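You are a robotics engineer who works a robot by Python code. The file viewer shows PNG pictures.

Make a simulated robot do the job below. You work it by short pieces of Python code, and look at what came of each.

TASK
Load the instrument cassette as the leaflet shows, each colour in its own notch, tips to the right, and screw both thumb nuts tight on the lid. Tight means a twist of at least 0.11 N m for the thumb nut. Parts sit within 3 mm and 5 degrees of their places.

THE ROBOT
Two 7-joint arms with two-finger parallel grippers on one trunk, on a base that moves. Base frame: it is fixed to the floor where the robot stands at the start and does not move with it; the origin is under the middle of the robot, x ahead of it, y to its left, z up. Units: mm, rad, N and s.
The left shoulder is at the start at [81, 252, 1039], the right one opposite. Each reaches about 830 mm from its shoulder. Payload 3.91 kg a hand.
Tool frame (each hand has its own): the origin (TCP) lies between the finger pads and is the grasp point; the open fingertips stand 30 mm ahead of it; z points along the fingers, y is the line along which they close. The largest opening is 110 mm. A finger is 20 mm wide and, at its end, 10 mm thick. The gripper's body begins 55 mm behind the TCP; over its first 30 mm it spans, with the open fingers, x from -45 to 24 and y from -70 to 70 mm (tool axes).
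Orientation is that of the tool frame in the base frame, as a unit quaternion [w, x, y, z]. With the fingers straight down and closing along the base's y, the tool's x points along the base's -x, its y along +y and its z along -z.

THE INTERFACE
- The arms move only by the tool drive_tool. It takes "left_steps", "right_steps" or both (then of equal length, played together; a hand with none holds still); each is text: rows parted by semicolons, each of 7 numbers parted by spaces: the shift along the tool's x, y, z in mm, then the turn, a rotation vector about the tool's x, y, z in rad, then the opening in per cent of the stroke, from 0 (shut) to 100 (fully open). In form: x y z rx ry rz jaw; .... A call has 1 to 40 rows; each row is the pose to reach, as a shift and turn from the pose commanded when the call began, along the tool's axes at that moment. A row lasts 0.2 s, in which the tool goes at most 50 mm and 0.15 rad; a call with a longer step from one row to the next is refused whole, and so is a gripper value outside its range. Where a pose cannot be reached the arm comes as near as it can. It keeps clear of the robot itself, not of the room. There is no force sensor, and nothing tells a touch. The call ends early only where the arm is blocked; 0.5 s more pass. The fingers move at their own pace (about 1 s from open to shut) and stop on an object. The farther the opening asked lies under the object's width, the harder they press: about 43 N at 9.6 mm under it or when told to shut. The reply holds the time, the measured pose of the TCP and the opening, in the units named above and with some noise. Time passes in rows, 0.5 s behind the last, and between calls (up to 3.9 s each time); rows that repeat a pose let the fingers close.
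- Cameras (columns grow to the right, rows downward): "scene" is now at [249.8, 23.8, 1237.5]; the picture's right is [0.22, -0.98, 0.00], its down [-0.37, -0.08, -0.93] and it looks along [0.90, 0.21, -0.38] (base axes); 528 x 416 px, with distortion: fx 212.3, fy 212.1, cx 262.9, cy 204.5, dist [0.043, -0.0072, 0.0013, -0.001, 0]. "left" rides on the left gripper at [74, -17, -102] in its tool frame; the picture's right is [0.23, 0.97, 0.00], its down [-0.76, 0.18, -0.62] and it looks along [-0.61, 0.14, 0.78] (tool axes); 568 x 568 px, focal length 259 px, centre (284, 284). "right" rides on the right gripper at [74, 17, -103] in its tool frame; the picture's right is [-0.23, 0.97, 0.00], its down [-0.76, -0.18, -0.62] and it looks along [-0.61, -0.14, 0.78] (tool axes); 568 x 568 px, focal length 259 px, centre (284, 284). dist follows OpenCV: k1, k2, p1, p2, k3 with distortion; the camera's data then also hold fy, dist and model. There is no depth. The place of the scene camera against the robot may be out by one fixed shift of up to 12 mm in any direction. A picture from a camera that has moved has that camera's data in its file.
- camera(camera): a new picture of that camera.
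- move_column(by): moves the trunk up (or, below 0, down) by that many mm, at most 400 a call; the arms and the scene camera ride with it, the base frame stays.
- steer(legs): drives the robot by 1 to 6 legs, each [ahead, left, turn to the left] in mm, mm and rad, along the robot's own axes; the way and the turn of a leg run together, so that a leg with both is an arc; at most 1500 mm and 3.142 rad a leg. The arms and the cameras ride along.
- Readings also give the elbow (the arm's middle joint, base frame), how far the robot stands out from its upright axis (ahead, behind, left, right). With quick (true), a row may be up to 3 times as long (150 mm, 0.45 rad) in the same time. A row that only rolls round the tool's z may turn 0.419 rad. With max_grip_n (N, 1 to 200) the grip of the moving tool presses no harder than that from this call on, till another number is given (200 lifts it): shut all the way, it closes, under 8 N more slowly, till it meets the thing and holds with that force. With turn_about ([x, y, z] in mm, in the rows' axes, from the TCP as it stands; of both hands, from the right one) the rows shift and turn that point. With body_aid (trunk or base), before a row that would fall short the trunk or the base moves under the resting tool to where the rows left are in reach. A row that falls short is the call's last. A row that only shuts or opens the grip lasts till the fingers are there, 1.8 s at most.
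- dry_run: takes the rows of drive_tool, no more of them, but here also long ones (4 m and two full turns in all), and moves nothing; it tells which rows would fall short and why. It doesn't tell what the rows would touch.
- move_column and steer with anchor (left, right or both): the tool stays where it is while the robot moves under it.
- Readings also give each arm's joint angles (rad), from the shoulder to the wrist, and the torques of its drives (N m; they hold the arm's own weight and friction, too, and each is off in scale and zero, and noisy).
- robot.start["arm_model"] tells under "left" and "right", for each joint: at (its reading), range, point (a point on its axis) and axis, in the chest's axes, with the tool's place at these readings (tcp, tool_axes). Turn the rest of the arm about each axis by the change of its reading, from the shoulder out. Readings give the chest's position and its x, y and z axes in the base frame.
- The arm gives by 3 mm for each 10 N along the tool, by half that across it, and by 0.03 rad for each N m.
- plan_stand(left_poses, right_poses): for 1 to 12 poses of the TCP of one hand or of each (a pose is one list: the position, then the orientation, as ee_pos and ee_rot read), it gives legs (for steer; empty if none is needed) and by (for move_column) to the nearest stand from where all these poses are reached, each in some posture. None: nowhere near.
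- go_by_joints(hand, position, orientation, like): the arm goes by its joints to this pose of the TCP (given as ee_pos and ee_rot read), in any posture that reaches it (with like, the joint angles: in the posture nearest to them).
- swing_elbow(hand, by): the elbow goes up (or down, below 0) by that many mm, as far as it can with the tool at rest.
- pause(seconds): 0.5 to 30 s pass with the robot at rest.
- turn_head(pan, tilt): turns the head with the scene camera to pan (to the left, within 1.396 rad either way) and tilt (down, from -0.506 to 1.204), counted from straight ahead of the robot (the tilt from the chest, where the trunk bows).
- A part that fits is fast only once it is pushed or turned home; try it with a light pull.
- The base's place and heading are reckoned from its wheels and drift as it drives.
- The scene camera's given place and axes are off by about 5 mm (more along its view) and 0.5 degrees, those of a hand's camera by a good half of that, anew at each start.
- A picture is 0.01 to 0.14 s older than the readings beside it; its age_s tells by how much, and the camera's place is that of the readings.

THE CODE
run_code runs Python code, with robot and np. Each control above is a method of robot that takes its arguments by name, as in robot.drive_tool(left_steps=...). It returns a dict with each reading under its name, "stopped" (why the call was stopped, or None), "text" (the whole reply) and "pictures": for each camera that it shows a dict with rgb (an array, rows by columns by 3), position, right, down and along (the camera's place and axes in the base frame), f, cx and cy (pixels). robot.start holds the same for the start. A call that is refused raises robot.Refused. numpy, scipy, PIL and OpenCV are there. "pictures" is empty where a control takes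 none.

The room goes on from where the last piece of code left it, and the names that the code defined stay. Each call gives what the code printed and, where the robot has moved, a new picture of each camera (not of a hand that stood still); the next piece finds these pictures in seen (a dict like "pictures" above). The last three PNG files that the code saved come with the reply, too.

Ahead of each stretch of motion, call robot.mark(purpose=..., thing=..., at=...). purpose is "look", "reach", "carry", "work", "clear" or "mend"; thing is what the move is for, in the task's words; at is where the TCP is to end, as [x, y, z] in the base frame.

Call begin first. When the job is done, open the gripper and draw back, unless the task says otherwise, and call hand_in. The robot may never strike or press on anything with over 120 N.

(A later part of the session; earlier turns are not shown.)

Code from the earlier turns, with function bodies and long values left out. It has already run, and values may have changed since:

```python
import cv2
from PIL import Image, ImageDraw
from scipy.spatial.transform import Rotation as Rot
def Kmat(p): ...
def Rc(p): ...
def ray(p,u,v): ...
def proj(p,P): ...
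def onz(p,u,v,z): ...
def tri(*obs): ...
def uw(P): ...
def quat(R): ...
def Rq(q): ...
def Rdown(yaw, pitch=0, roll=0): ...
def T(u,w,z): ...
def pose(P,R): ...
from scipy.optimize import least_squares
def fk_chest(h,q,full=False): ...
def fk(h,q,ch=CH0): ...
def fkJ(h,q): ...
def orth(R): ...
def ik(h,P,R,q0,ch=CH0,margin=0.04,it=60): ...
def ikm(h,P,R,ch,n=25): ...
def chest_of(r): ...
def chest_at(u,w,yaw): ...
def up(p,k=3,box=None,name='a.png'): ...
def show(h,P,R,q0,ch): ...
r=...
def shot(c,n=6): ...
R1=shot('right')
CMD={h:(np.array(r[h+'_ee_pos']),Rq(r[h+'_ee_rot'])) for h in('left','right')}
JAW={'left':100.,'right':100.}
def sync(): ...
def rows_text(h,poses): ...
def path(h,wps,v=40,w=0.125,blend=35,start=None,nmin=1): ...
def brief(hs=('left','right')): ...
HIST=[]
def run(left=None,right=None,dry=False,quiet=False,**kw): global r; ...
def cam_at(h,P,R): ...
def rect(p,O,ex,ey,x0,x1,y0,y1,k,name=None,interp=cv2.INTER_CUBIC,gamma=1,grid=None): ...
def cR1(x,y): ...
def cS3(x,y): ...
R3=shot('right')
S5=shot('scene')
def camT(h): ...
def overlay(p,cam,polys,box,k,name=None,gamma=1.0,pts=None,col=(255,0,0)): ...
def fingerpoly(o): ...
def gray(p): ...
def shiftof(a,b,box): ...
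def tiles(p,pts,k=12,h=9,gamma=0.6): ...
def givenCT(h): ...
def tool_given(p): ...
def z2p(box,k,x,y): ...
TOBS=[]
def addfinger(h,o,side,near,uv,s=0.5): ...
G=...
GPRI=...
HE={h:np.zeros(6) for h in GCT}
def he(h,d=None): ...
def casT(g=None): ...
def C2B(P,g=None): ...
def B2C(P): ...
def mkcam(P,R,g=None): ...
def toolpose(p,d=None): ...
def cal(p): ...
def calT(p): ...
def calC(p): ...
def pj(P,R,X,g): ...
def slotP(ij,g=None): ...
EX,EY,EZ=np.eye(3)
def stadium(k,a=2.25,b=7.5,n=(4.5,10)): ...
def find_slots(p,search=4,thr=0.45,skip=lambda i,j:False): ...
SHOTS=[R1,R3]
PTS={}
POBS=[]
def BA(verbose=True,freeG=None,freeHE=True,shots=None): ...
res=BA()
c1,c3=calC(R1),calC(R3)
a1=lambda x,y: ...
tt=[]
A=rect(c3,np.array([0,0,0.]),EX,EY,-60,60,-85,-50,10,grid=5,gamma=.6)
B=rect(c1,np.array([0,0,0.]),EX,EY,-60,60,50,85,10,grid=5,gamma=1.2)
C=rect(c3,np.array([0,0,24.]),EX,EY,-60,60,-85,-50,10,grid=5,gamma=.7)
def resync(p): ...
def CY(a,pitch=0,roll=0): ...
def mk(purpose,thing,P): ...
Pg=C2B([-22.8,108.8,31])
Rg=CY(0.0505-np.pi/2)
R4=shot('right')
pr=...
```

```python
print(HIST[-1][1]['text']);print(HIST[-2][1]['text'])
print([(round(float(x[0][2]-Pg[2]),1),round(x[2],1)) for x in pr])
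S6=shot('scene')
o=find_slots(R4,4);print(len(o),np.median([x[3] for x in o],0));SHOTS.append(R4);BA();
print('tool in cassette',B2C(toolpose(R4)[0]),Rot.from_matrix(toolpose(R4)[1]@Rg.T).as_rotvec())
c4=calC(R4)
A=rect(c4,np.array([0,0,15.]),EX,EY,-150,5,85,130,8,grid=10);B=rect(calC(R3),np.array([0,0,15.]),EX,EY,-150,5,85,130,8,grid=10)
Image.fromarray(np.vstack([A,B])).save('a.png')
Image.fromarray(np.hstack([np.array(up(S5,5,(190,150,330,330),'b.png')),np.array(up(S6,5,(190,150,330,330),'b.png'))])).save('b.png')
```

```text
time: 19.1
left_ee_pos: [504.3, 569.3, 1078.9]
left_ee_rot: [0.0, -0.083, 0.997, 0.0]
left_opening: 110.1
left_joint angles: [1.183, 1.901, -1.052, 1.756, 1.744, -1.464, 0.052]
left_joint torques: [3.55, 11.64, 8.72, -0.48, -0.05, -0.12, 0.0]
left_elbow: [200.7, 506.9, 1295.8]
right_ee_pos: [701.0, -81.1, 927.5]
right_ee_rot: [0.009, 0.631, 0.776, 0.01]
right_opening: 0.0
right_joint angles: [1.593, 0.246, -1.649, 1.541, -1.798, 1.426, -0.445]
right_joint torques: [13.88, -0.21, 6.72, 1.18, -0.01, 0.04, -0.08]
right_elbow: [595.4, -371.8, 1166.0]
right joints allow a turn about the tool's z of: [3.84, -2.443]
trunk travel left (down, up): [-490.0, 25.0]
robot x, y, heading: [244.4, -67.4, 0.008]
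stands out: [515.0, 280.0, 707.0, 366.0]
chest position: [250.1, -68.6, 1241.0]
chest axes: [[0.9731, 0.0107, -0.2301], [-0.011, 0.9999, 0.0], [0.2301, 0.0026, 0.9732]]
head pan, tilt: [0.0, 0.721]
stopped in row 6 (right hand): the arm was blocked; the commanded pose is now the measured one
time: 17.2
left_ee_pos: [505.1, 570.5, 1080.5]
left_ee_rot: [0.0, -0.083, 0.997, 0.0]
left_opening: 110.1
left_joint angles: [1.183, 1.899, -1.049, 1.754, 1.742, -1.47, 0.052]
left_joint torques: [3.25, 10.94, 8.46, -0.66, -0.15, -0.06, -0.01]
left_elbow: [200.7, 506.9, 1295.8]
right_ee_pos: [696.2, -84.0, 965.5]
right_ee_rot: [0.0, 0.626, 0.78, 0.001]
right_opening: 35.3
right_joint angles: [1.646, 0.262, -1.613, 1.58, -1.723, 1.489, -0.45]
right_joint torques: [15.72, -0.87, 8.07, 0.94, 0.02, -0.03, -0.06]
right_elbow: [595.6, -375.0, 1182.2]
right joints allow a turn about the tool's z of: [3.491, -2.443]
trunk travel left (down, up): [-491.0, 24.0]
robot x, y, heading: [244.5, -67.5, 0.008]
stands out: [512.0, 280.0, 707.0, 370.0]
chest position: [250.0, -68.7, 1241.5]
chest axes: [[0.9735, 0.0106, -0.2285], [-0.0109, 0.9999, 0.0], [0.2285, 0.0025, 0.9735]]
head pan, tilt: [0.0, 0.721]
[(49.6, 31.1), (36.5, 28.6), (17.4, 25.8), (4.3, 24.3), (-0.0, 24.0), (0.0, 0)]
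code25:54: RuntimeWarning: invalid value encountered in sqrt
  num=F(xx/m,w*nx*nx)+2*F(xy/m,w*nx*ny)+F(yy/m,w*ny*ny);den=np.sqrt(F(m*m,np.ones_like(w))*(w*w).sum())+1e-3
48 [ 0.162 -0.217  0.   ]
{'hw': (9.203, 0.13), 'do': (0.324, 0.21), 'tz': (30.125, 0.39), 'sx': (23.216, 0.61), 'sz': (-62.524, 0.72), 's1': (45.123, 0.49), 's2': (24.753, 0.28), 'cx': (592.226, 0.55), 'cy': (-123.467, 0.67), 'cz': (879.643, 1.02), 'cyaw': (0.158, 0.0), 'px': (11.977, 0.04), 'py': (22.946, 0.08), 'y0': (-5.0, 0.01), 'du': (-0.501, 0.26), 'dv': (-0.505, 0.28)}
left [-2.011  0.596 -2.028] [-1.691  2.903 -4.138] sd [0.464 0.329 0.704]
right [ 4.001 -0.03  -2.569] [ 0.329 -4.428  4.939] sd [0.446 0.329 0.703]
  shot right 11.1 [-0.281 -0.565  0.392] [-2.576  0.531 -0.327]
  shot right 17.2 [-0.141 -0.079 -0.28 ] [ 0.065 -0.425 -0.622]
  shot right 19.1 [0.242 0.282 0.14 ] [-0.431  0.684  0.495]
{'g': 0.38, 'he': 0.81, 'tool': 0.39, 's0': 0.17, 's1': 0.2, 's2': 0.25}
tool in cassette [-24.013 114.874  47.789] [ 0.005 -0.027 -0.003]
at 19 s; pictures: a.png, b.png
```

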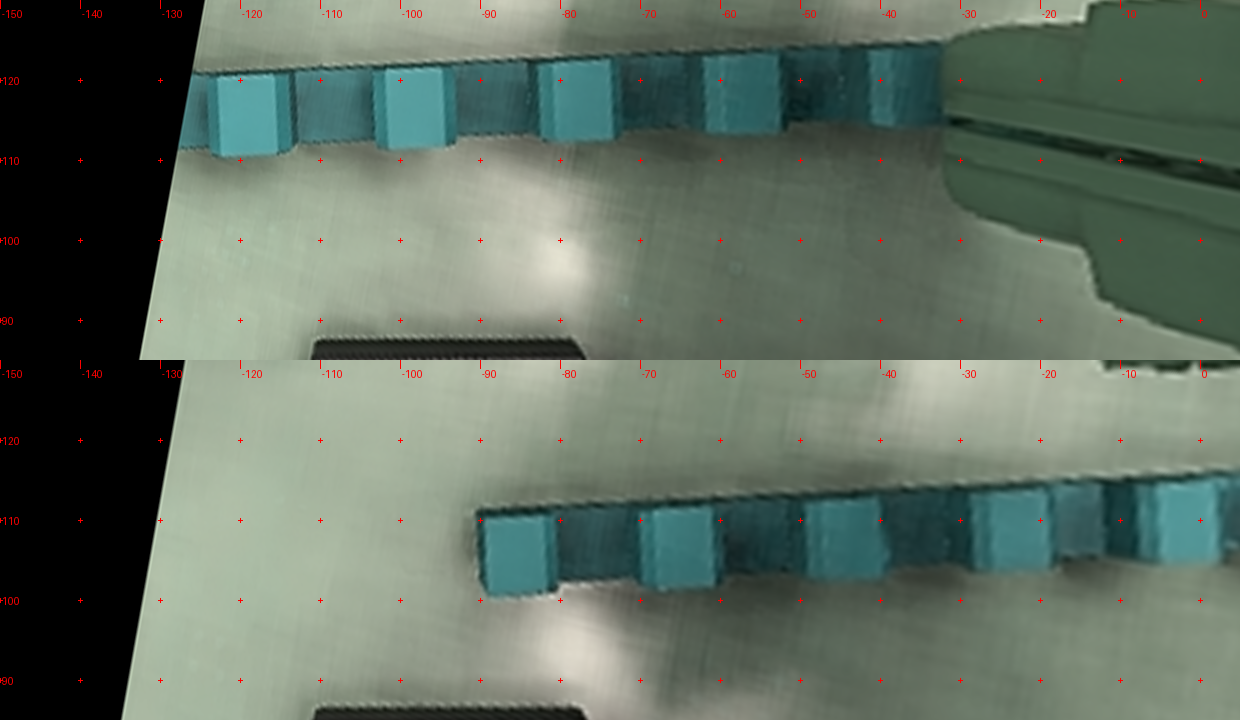

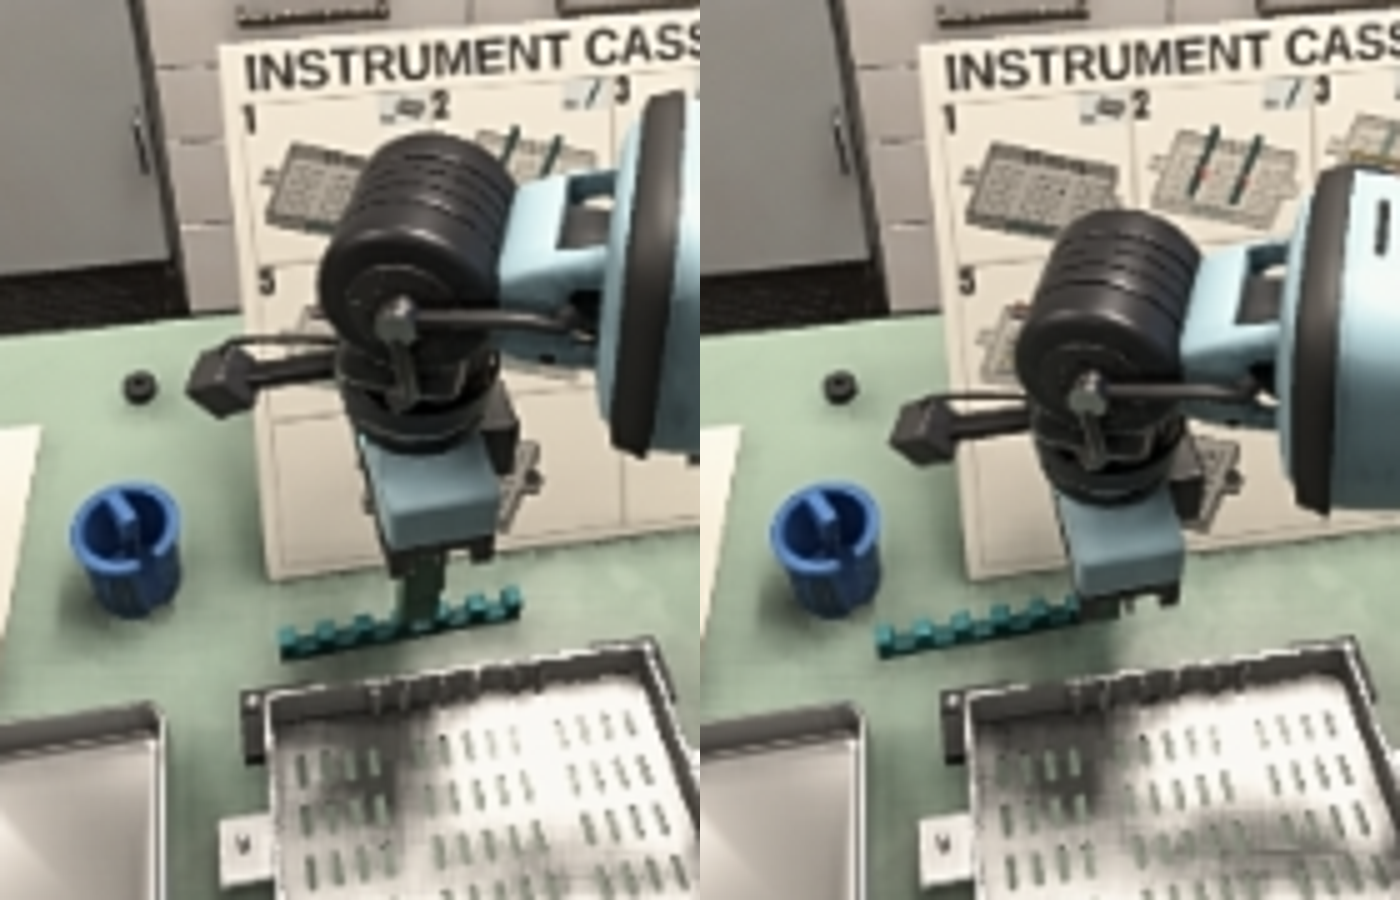

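```python
c1,c3,c4=calC(R1),calC(R3),calC(R4)
pa=tri((c1,*z2p((90,20),4,893,828)),(c3,*z2p((0,0),2.4,795,202)),(c4,*z2p((0,0),2.4,788,226)));pb=tri((c1,*z2p((90,20),4,920,1043)),(c3,*z2p((0,0),2.4,1225,221)));print(pa,pb)
resync(R4);JAW['right']=0
Pg=C2B([-77.6,117.3,31]);Rg=CY(0.0505-np.pi/2);P0_,R0_=CMD['right']
pr=[(P0_+[0,0,7],R0_,0),(C2B([-35,115.5,60]),Rg,30),(C2B([-56,116.4,61]),Rg,30),(C2B([-72,117.1,59]),Rg,30),(Pg+[0,0,24],Rg,30),(Pg+[0,0,18],Rg,30),(Pg+[0,0,10],Rg,30),(Pg+[0,0,3],Rg,30),(Pg,Rg,30)]
mk('mend','rack behind the cassette',Pg);run(right=pr)
R5=shot('right');o=find_slots(R5,4);print(len(o),np.median([x[3] for x in o],0));SHOTS.append(R5);BA(False)
print('tool in cassette',B2C(toolpose(R5)[0]),Rot.from_matrix(toolpose(R5)[1]@Rg.T).as_rotvec())
up(R5,2.4,(0,0,568,400),'a.png');rect(calC(R5),np.array([0,0,15.]),EX,EY,-155,0,90,145,8,'b.png',grid=10);
```

```text
(array([-92.943, 148.396,   5.897]), [1.2, 0.7, 0.5]) (array([-82.543, 197.095,  81.965]), [0.4, 0.4])
resync right [ 5.608  1.847 16.723] [  4.976 -27.29   -3.247]
NOTE ["right joints allow a turn about the tool's z of: [3.84, -2.443]"]
right t 21.5 P [693.5 -27.3 910.8] dev [-2.358  1.08   0.157] rot dev [-0.005  0.004 -0.002] open 32.9 
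   q [1.559, 0.08, -1.66, 1.372, -1.785, 1.424, -0.447] tq [15.96, -1.08, 7.77, 1.05, -0.03, -0.06, -0.03] elbow [592.8, -314.3, 1156.0]
26 [-0.023 -1.74   0.   ]
tool in cassette [-76.291 116.717  30.641] [-0.005  0.005 -0.003]
at 21 s; pictures: scene, right, a.png, b.png
```

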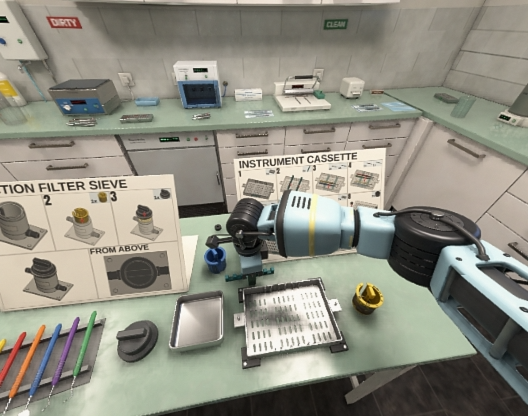

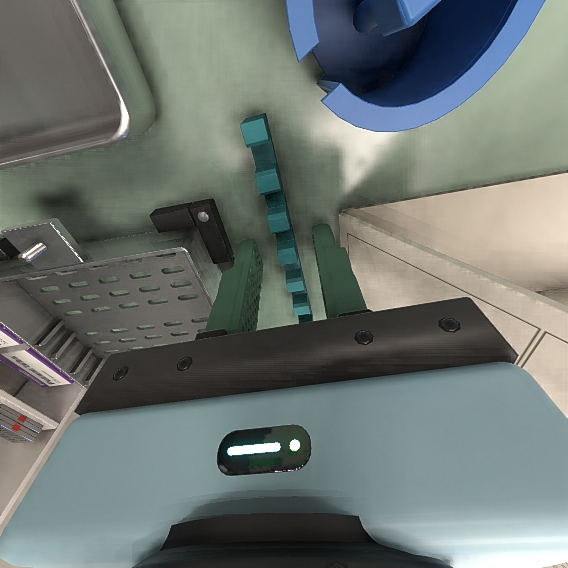

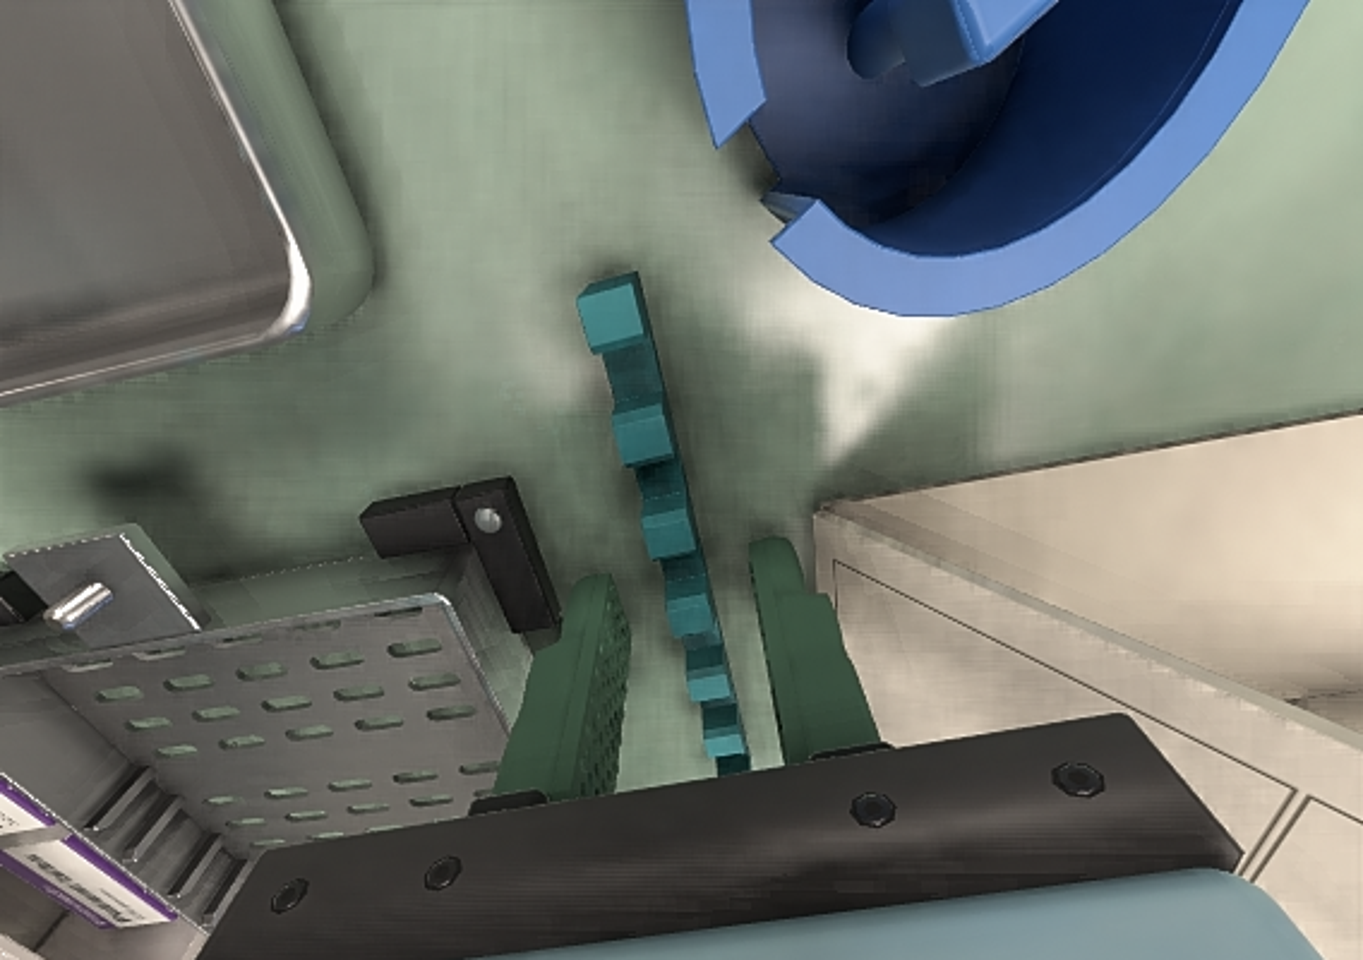

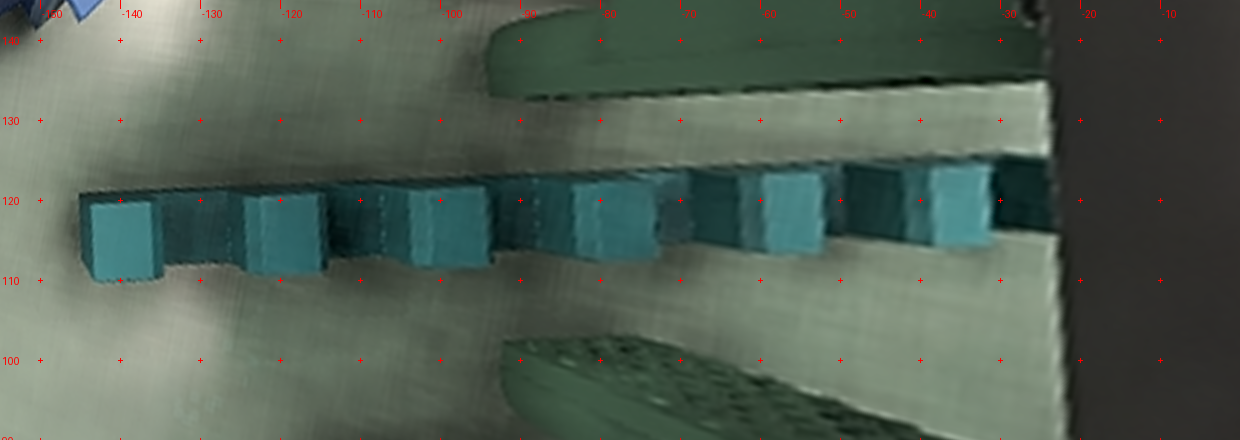

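```python
resync(R5)
mk('mend','rack behind the cassette',CMD['right'][0]);run(right=[(CMD['right'][0],CMD['right'][1],0)],max_grip_n=18)
R6=shot('right');o=find_slots(R6,2);SHOTS.append(R6);BA(False)
print('tool in cassette',B2C(toolpose(R6)[0]),Rot.from_matrix(toolpose(R6)[1]@Rg.T).as_rotvec())
up(R6,4,(170,90,400,340),'a.png');rect(calC(R6),np.array([0,0,15.]),EX,EY,-155,0,90,145,8,'b.png',grid=10);
```

```text
resync right [-0.611 -1.218  0.078] [-4.898  5.476 -3.108]
NOTE ["right joints allow a turn about the tool's z of: [3.84, -2.443]"]
right t 23.0 P [693.6 -27.4 911. ] dev [-1.647  2.198  0.279] rot dev [ 0.    -0.002  0.002] open 9.3 
   q [1.559, 0.08, -1.66, 1.374, -1.785, 1.426, -0.447] tq [16.74, -0.77, 7.6, 1.35, 0.01, 0.09, 0.03] elbow [592.8, -314.3, 1156.0]
tool in cassette [-76.126 116.795  30.643] [-0.005  0.005 -0.003]
at 23 s; pictures: scene, right, a.png, b.png
```

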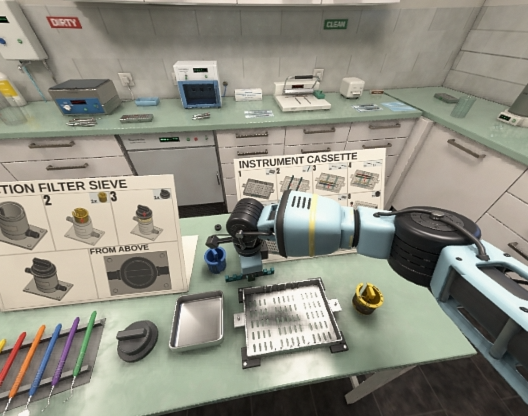

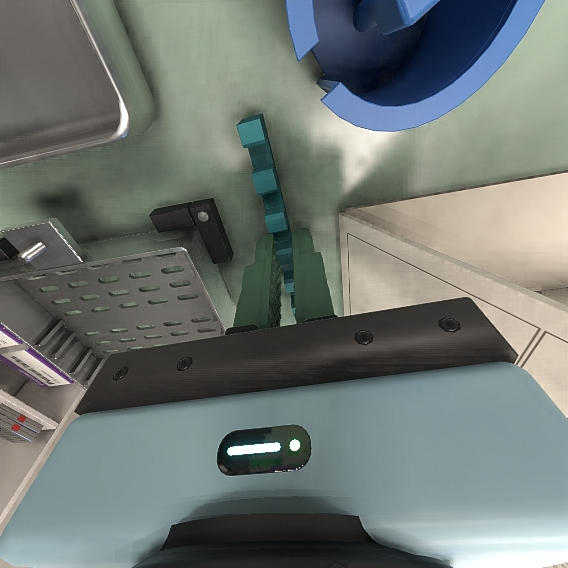

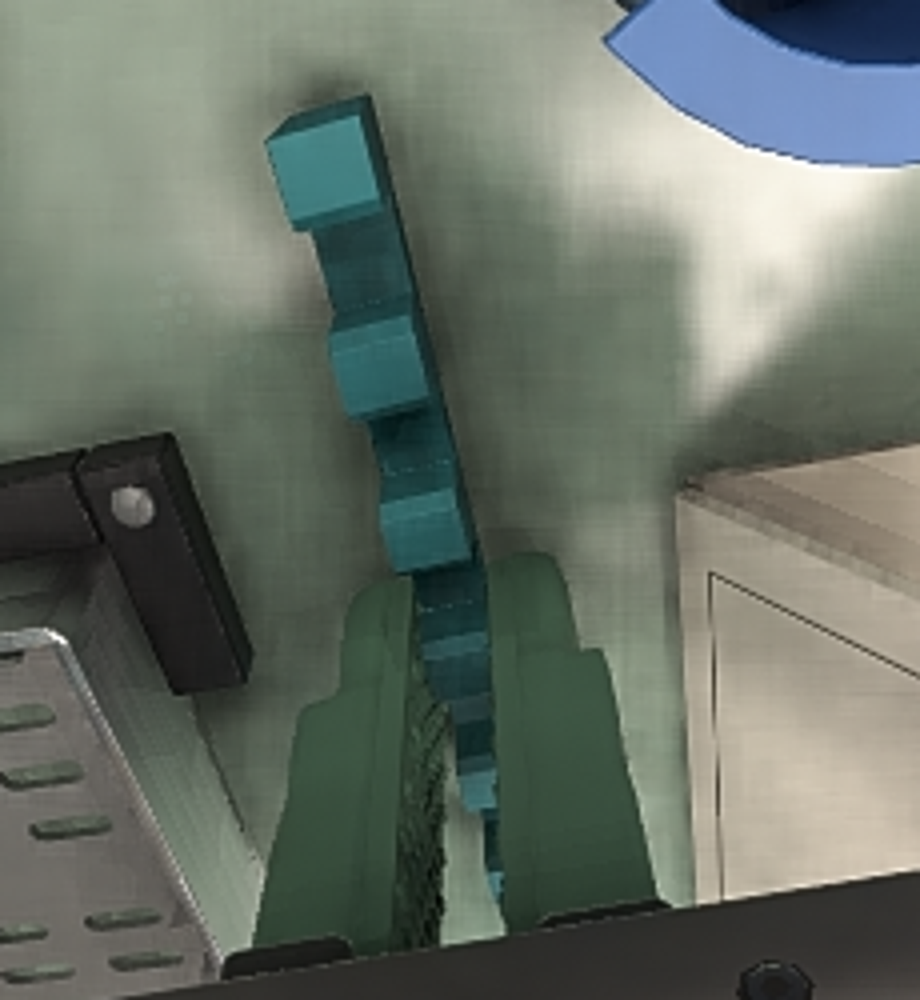

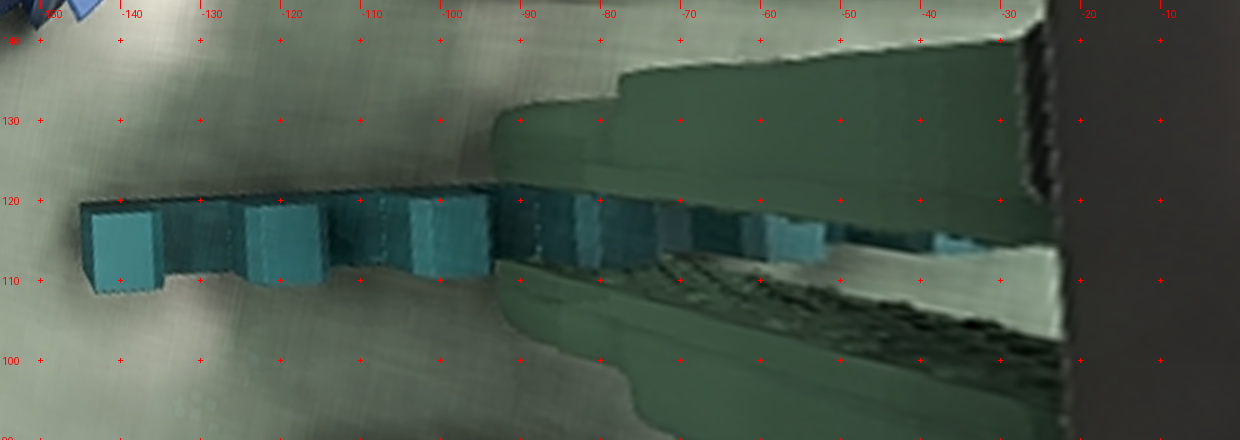

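```python
def Rz(a):return Rot.from_euler('z',a).as_matrix()
def rackpoly(H=17,Lh=67,pitch=20.7,nf=7,nw=5.1,ch=1.5):
    prof=[(-Lh,0),(-Lh,H)]
    for k in range(6):
        c=(k-2.5)*pitch;prof+=[(c-nw-ch,H),(c-nw,H-ch*1.5),(c-nw,nf),(c+nw,nf),(c+nw,H-ch*1.5),(c+nw+ch,H)]
    prof+=[(Lh,H),(Lh,0),(-Lh,0)]
    return [np.array([(x,y,z) for x,z in prof]) for y in(-5,5)]+[np.array([(x,-5,z),(x,5,z)]) for x,z in prof if z==H or abs(x)==Lh]
def place(polys,P,R):return [np.array(p,float)@R.T+P for p in polys]
def inhand(p,Pc,Rc_):
    P,R=toolpose(p);o,Rk=casT();return R.T@(C2B(Pc)-P),R.T@Rk@Rc_
def tool_for(H,Pc,Rc_):
    o,Rk=casT();R=Rk@Rc_@H[1].T;return C2B(Pc)-R@H[0],R
def objpose(p,H):
    P,R=toolpose(p);o,Rk=casT();return B2C(P+R@H[0]),Rk.T@R@H[1]
overlay(R5,calC(R5),place(rackpoly(),np.array([-77.7,117.7,-2]),Rz(0.0475)),(215,100,345,330),5,'a.png',gamma=.7)
Hr=inhand(R6,[-77.7,116.7,-2],Rz(0.05));print(Hr)
Pp,Rp=tool_for(Hr,[36,0.4,24.3+6],Rz(np.pi/2));print(B2C(Pp))
P0_,R0_=CMD['right']
pr=path('right',[(P0_+[0,0,52],R0_,0),(C2B([-15,55,92]),CY(-0.85),0),(Pp+[0,0,16],Rp,0),(Pp,Rp,0)],w=0.14,v=35)
run(right=pr,dry=True);mk('carry','rack into the right guides of the cassette',Pp);run(right=pr)
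R7=shot('right');o=find_slots(R7,4);print(len(o));SHOTS.append(R7);BA()
Po,Ro=objpose(R7,Hr);print(Po,Rot.from_matrix(Ro@Rz(-np.pi/2)).as_rotvec())
up(R7,2.4,(0,0,568,400),'b.png')
```

```text
(array([ 1.704,  0.168, 32.636]), array([[-1.   ,  0.002, -0.004],
       [ 0.002,  1.   , -0.006],
       [ 0.004, -0.006, -1.   ]]))
[35.984  1.977 62.943]
15 rows: every row is in reach
NOTE ["right joints allow a turn about the tool's z of: [4.887, -1.222]"]
right t 26.4 P [ 600.7 -155.5  943.3] dev [1.313 2.873 0.02 ] rot dev [-0.    -0.002 -0.001] open 9.2 
   q [1.653, 0.525, -1.742, 2.065, -1.808, 1.422, -1.717] tq [13.48, 0.88, 7.69, 1.67, 0.03, 0.02, 0.04] elbow [572.5, -457.9, 1187.7]
56
{'hw': (9.246, 0.13), 'do': (0.435, 0.2), 'tz': (30.137, 0.39), 'sx': (23.359, 0.55), 'sz': (-62.837, 0.68), 's1': (45.17, 0.46), 's2': (24.776, 0.26), 'cx': (592.281, 0.36), 'cy': (-122.768, 0.41), 'cz': (880.726, 0.7), 'cyaw': (0.159, 0.0), 'px': (11.935, 0.03), 'py': (22.851, 0.06), 'y0': (-5.0, 0.01), 'du': (-0.397, 0.24), 'dv': (-0.445, 0.26)}
left [-1.82   0.602 -2.387] [-1.764  2.813 -4.156] sd [0.41  0.31  0.676]
right [ 4.226 -0.143 -2.969] [-0.376 -4.345  3.156] sd [0.381 0.282 0.669]
  shot right 11.1 [-0.011 -0.517  0.028] [-2.116 -0.111 -0.835]
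  shot right 17.2 [-0.517  0.082 -0.157] [-0.074 -0.182 -1.085]
  shot right 19.1 [-0.148  0.45   0.368] [-0.624  0.958  0.079]
  shot right 21.5 [ 0.642 -0.235 -0.391] [-0.256  0.604  1.491]
  shot right 23.0 [ 0.734 -0.173 -0.48 ] [-0.087  0.485  1.095]
  shot right 26.4 [-0.707  0.061  0.65 ] [0.975 0.95  0.05 ]
{'g': 0.61, 'he': 0.82, 'tool': 0.39, 's0': 0.18, 's1': 0.2, 's2': 0.25, 's3': 0.6, 's4': 0.42, 's5': 0.14}
[35.797  0.13  29.703] [-0.001  0.    -0.002]
at 26 s; pictures: scene, right, a.png, b.png
```

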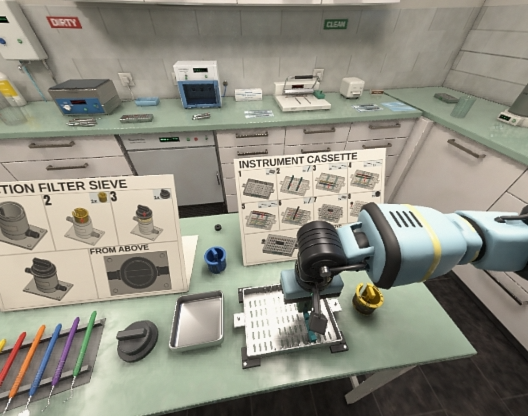

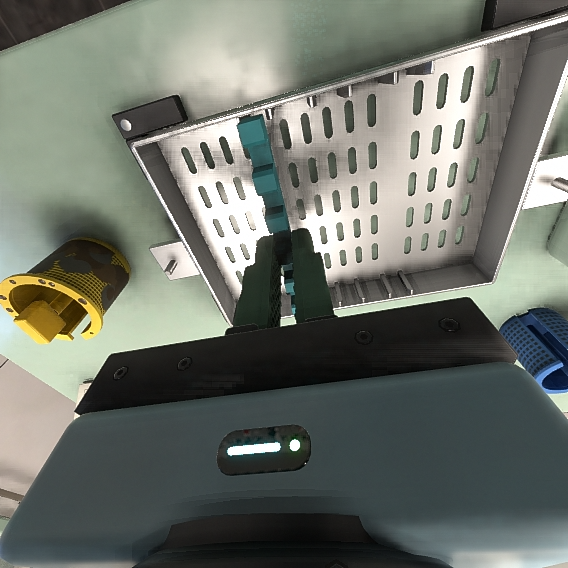

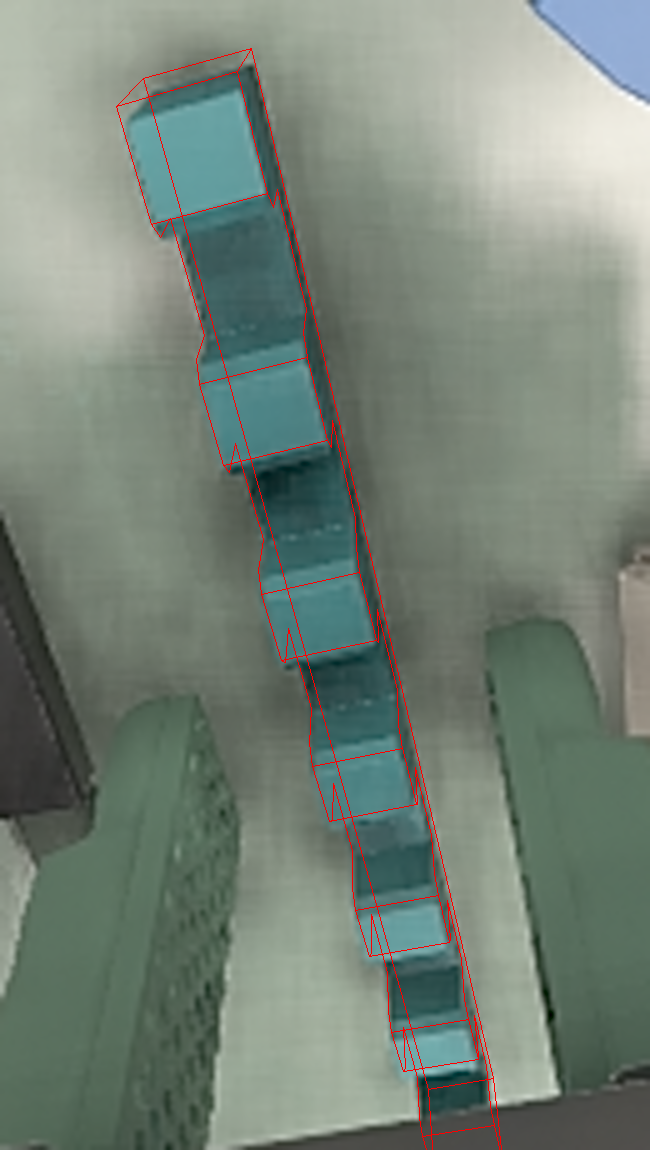

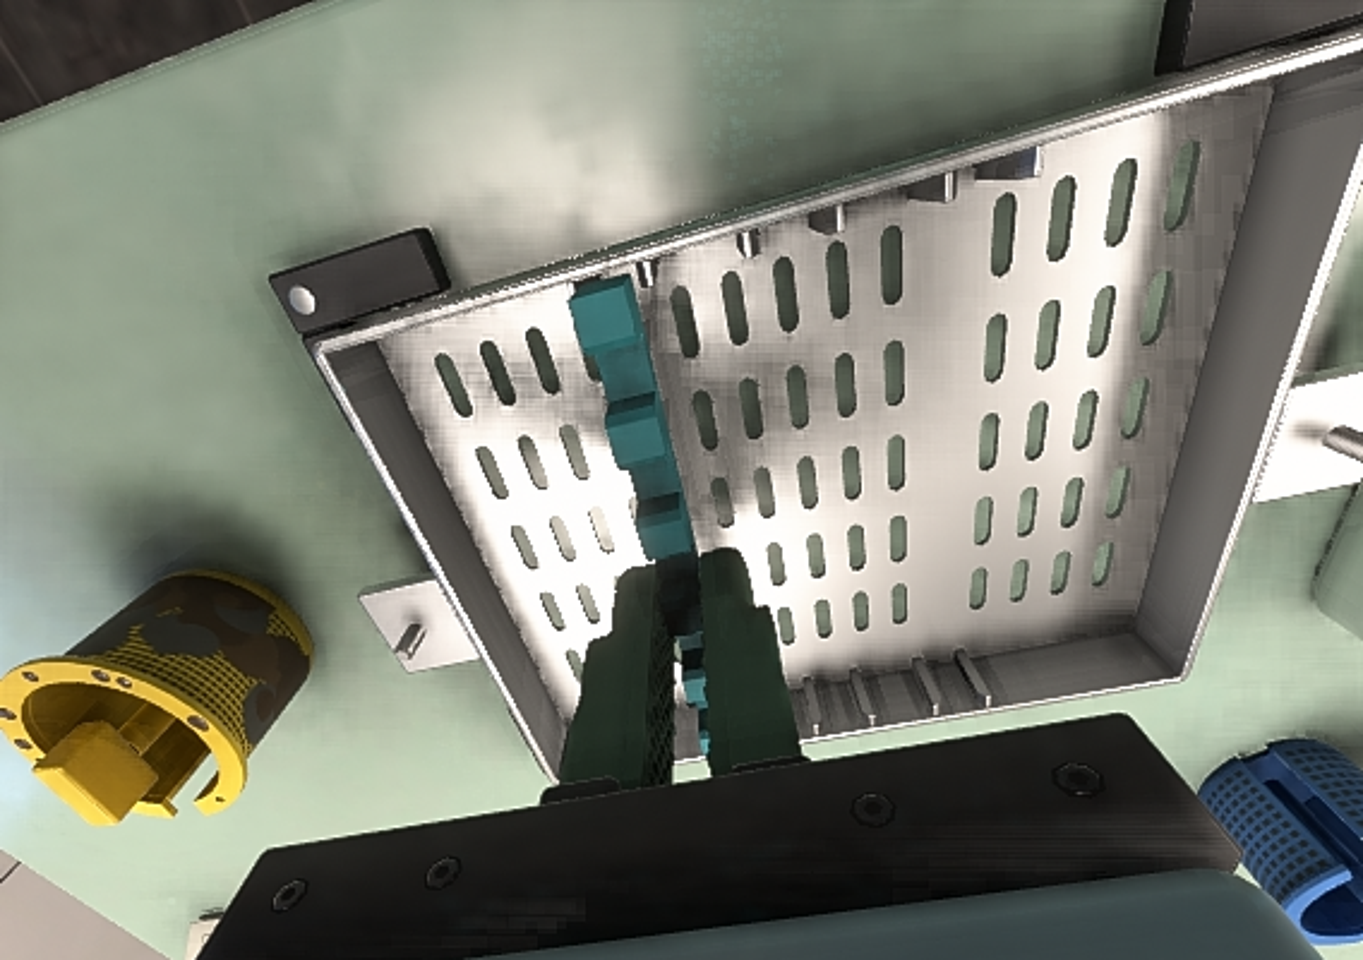

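```python
GPRI['px']=(12,.5);R6['slots']=[];SHOTS.remove(R6)
BA(False)
for p in SHOTS:find_slots(p,1.5,thr=.5)
BA()
R6['d']=R5['d'].copy()
c1,c3,c4,c5,c7=[calC(p) for p in(R1,R3,R4,R5,R7)]
A=rect(c7,np.array([0,0,24.]),EX,EY,-55,55,-76,-54,12,grid=5);B=rect(c7,np.array([0,0,24.]),EX,EY,-55,55,54,76,12,grid=5,gamma=.8);C=rect(c7,np.array([0,0,0.]),EX,EY,-55,55,54,76,12,grid=5,gamma=.8);D=rect(c3,np.array([0,0,0.]),EX,EY,-55,55,-76,-54,12,grid=5,gamma=.7);E=rect(c3,np.array([0,0,24.]),EX,EY,-55,55,54,76,12,grid=5,gamma=.8)
Image.fromarray(np.vstack([A,B,C,D,E])).save('a.png')
ims=[rect(c,np.array([0,0,14.]),EX,EY,x0,x0+145,95,127,9,grid=5,gamma=.8) for c,x0 in((c3,-95),(c1,-95),(c4,-150),(c5,-150))]
Image.fromarray(np.vstack(ims)).save('b.png')
for c in(c1,c3,c4,c5,c7):print(c['position'])
```

```text
Traceback (most recent call last):
  File "code33", line 2, in <module>
    GPRI['px']=(12,.5);R6['slots']=[];SHOTS.remove(R6)
                                      ~~~~~~~~~~~~^^^^
ValueError: The truth value of an array with more than one element is ambiguous. Use a.any() or a.all()
at 26 s; pictures: none, as the robot has not moved
```

```python
def drop(p):SHOTS[:]=[x for x in SHOTS if x is not p]
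drop(R6)
BA(False)
for p in SHOTS:find_slots(p,1.5,thr=.5)
BA()
R6['d']=R5['d'].copy()
c1,c3,c4,c5,c7=[calC(p) for p in(R1,R3,R4,R5,R7)]
A=rect(c7,np.array([0,0,24.]),EX,EY,-55,55,-76,-54,12,grid=5);B=rect(c7,np.array([0,0,24.]),EX,EY,-55,55,54,76,12,grid=5,gamma=.8);C=rect(c7,np.array([0,0,0.]),EX,EY,-55,55,54,76,12,grid=5,gamma=.8);D=rect(c3,np.array([0,0,0.]),EX,EY,-55,55,-76,-54,12,grid=5,gamma=.7);E=rect(c3,np.array([0,0,24.]),EX,EY,-55,55,54,76,12,grid=5,gamma=.8)
Image.fromarray(np.vstack([A,B,C,D,E])).save('a.png')
ims=[rect(c,np.array([0,0,14.]),EX,EY,x0,x0+145,95,127,9,grid=5,gamma=.8) for c,x0 in((c3,-95),(c1,-95),(c4,-150),(c5,-150))]
Image.fromarray(np.vstack([i[:288,:1305] for i in ims])).save('b.png')
for c in(c1,c3,c4,c5,c7):print(c['position'])
```

```text
{'hw': (9.224, 0.13), 'do': (0.367, 0.2), 'tz': (30.13, 0.39), 'sx': (23.428, 0.56), 'sz': (-62.807, 0.69), 's1': (44.99, 0.47), 's2': (24.676, 0.27), 'cx': (592.589, 0.4), 'cy': (-122.75, 0.43), 'cz': (880.633, 0.74), 'cyaw': (0.159, 0.0), 'px': (11.911, 0.03), 'py': (22.822, 0.07), 'y0': (-5.0, 0.01), 'du': (-0.424, 0.24), 'dv': (-0.451, 0.27)}
left [-1.941  0.692 -2.203] [-1.455  2.927 -3.9  ] sd [0.425 0.315 0.69 ]
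right [ 4.072 -0.224 -2.78 ] [-0.698 -4.2    3.346] sd [0.4   0.292 0.685]
  shot right 11.1 [ 0.136 -0.757 -0.35 ] [-1.986 -0.458 -0.288]
  shot right 17.2 [-0.399  0.019 -0.318] [ 0.062 -0.008 -0.851]
  shot right 19.1 [-0.036  0.385  0.273] [-0.452  0.927  0.165]
  shot right 21.5 [ 0.82  -0.268 -0.303] [-0.15   0.216  1.148]
  shot right 26.4 [-0.434  0.136  0.474] [0.875 0.693 0.403]
{'g': 0.41, 'he': 0.79, 'tool': 0.39, 's0': 0.18, 's1': 0.16, 's2': 0.22, 's3': 0.32, 's4': 0.33}
[-119.704  -44.328  384.731]
[-99.628 121.74  189.241]
[-102.058  124.405  152.577]
[-154.777  130.044  135.118]
[ 18.027 -76.688 167.165]
at 26 s; pictures: a.png, b.png
```

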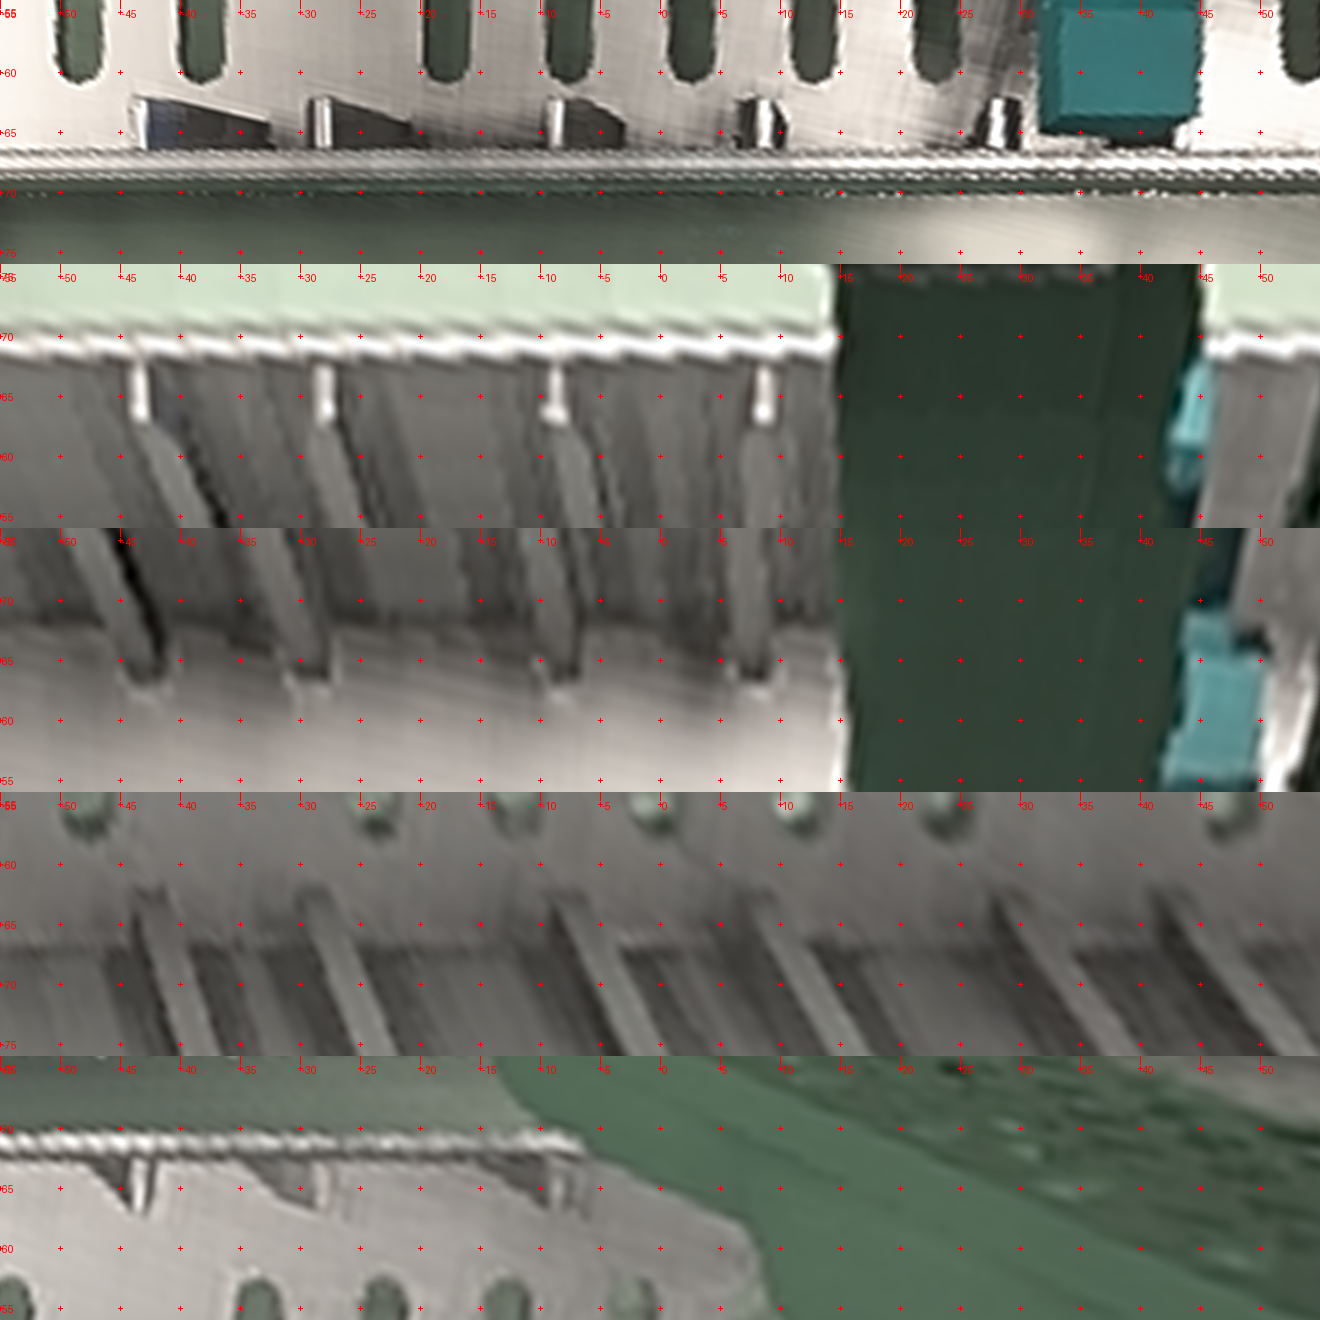

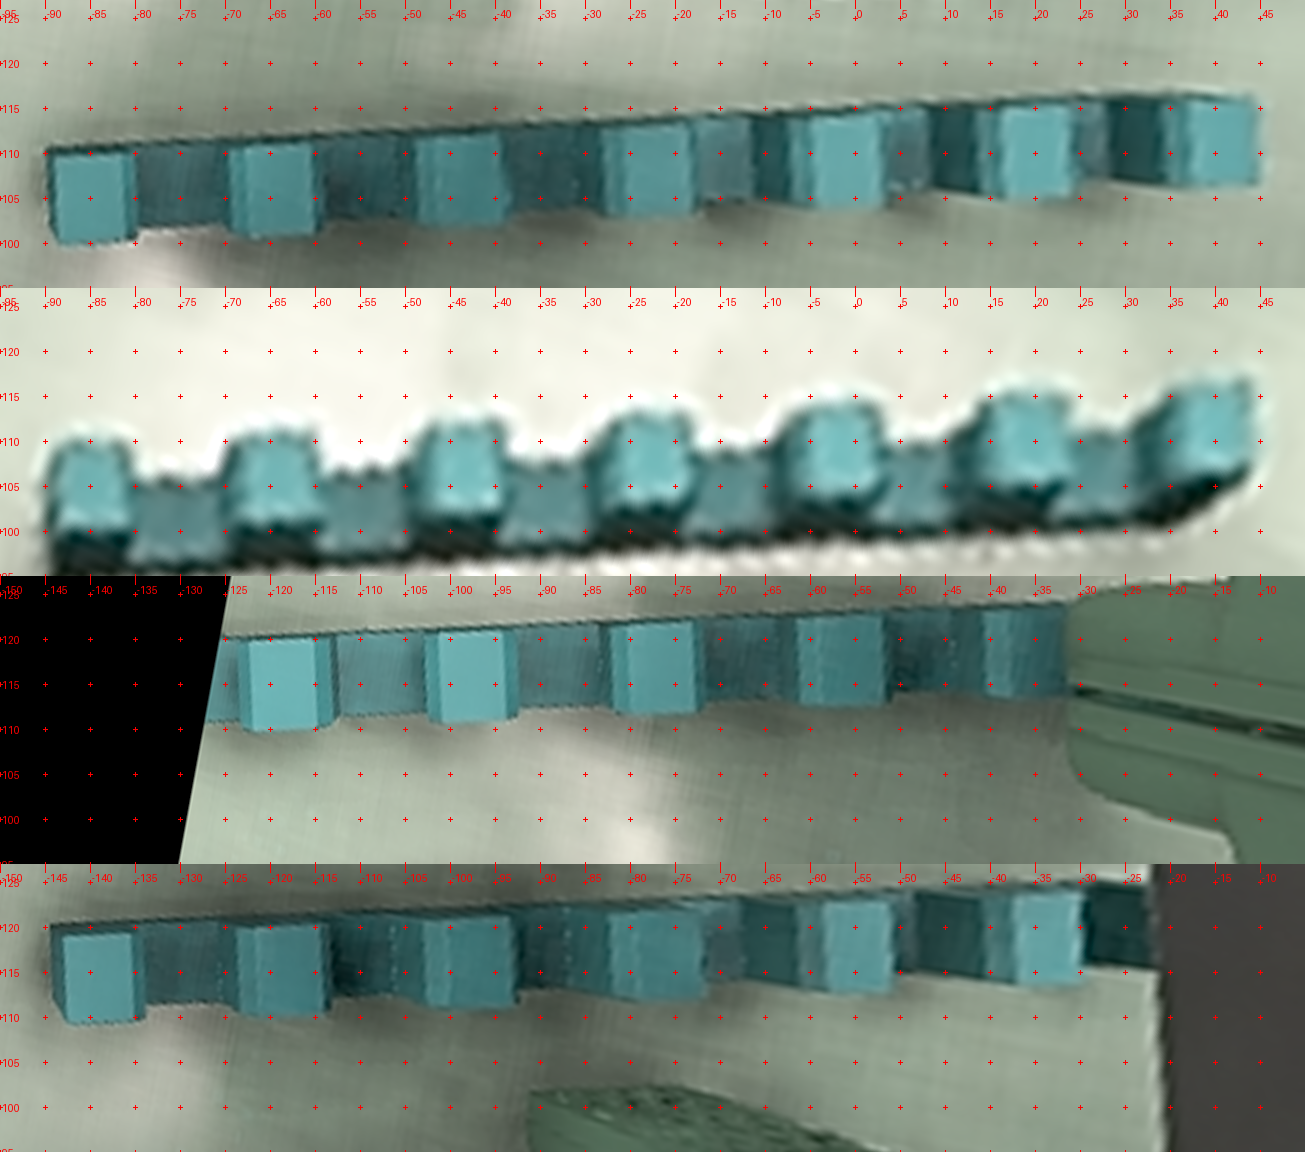

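```python
resync(R7);Hr=inhand(R7,[35.6,0.6,30.2],Rz(np.pi/2)@Rot.from_rotvec([0,0,-0.002]).as_matrix());print(Hr)
P0_,R0_=CMD['right'];Pp=P0_+np.array([0,0,-29.5])+casT()[1]@np.array([0.1,0.05,0])
pr=[(P0_+(Pp-P0_)*s,R0_,0) for s in(.08,.18,.28,.4,.56,.74,.9,1)]
mk('carry','rack into the right guides of the cassette',Pp);run(right=pr)
def reg(h,n=6,search=3,skip=lambda i,j:False,keep=True,sig=None):
    p=shot(h,n)
    if sig:p['sig']=sig
    find_slots(p,search,thr=.5,skip=skip);BA(False,freeG=[],freeHE=False,shots=[p]);o=find_slots(p,1.5,thr=.5,skip=skip);rs=BA(False,freeG=[],freeHE=False,shots=[p])
    if keep and len(o)>15:SHOTS.append(p)
    P,R=toolpose(p);print('reg',h,len(o),'slots rms',round(float(np.sqrt(np.mean(rs['s0']**2))),2) if len(o) else None,'corr',p['d'][:3],1e3*p['d'][3:],'tool',B2C(P),'vs cmd',casT()[1].T@(P-CMD[h][0]),1e3*casT()[1].T@Rot.from_matrix(R@CMD[h][1].T).as_rotvec())
    return p
R8=reg('right');Po,Ro=objpose(R8,Hr);print(Po,Rot.from_matrix(Ro@Rz(-np.pi/2)).as_rotvec())
Image.fromarray(np.hstack([np.array(up(p,4,(210,90,370,340),'a.png')) for p in(R7,R8)])).save('a.png')
```

```text
resync right [ 0.536  0.611 -0.385] [ 0.105  0.331 -0.026]
(array([ 1.201,  0.307, 32.056]), array([[-1.   ,  0.002, -0.004],
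       [ 0.002,  1.   , -0.006],
       [ 0.004, -0.006, -1.   ]]))
NOTE ["right joints allow a turn about the tool's z of: [5.061, -1.222]"]
right t 28.4 P [ 600.2 -155.3  923.5] dev [ 0.211  2.553 10.105] rot dev [ 0.002 -0.008 -0.001] open 9.7 
   q [1.627, 0.511, -1.778, 2.033, -1.852, 1.386, -1.719] tq [5.23, -0.98, 0.65, 0.02, 0.03, -0.91, 0.0] elbow [571.1, -453.8, 1180.1]
reg right 54 slots rms 0.16 corr [-0.822 -1.761  0.28 ] [-1.64   0.201  3.025] tool [34.985  2.422 43.429] vs cmd [-0.847  0.687 10.668] [ 9.385 -0.655  1.479]
[34.875  1.638 11.359] [ 0.009 -0.001 -0.001]
at 28 s; pictures: scene, right, a.png
```

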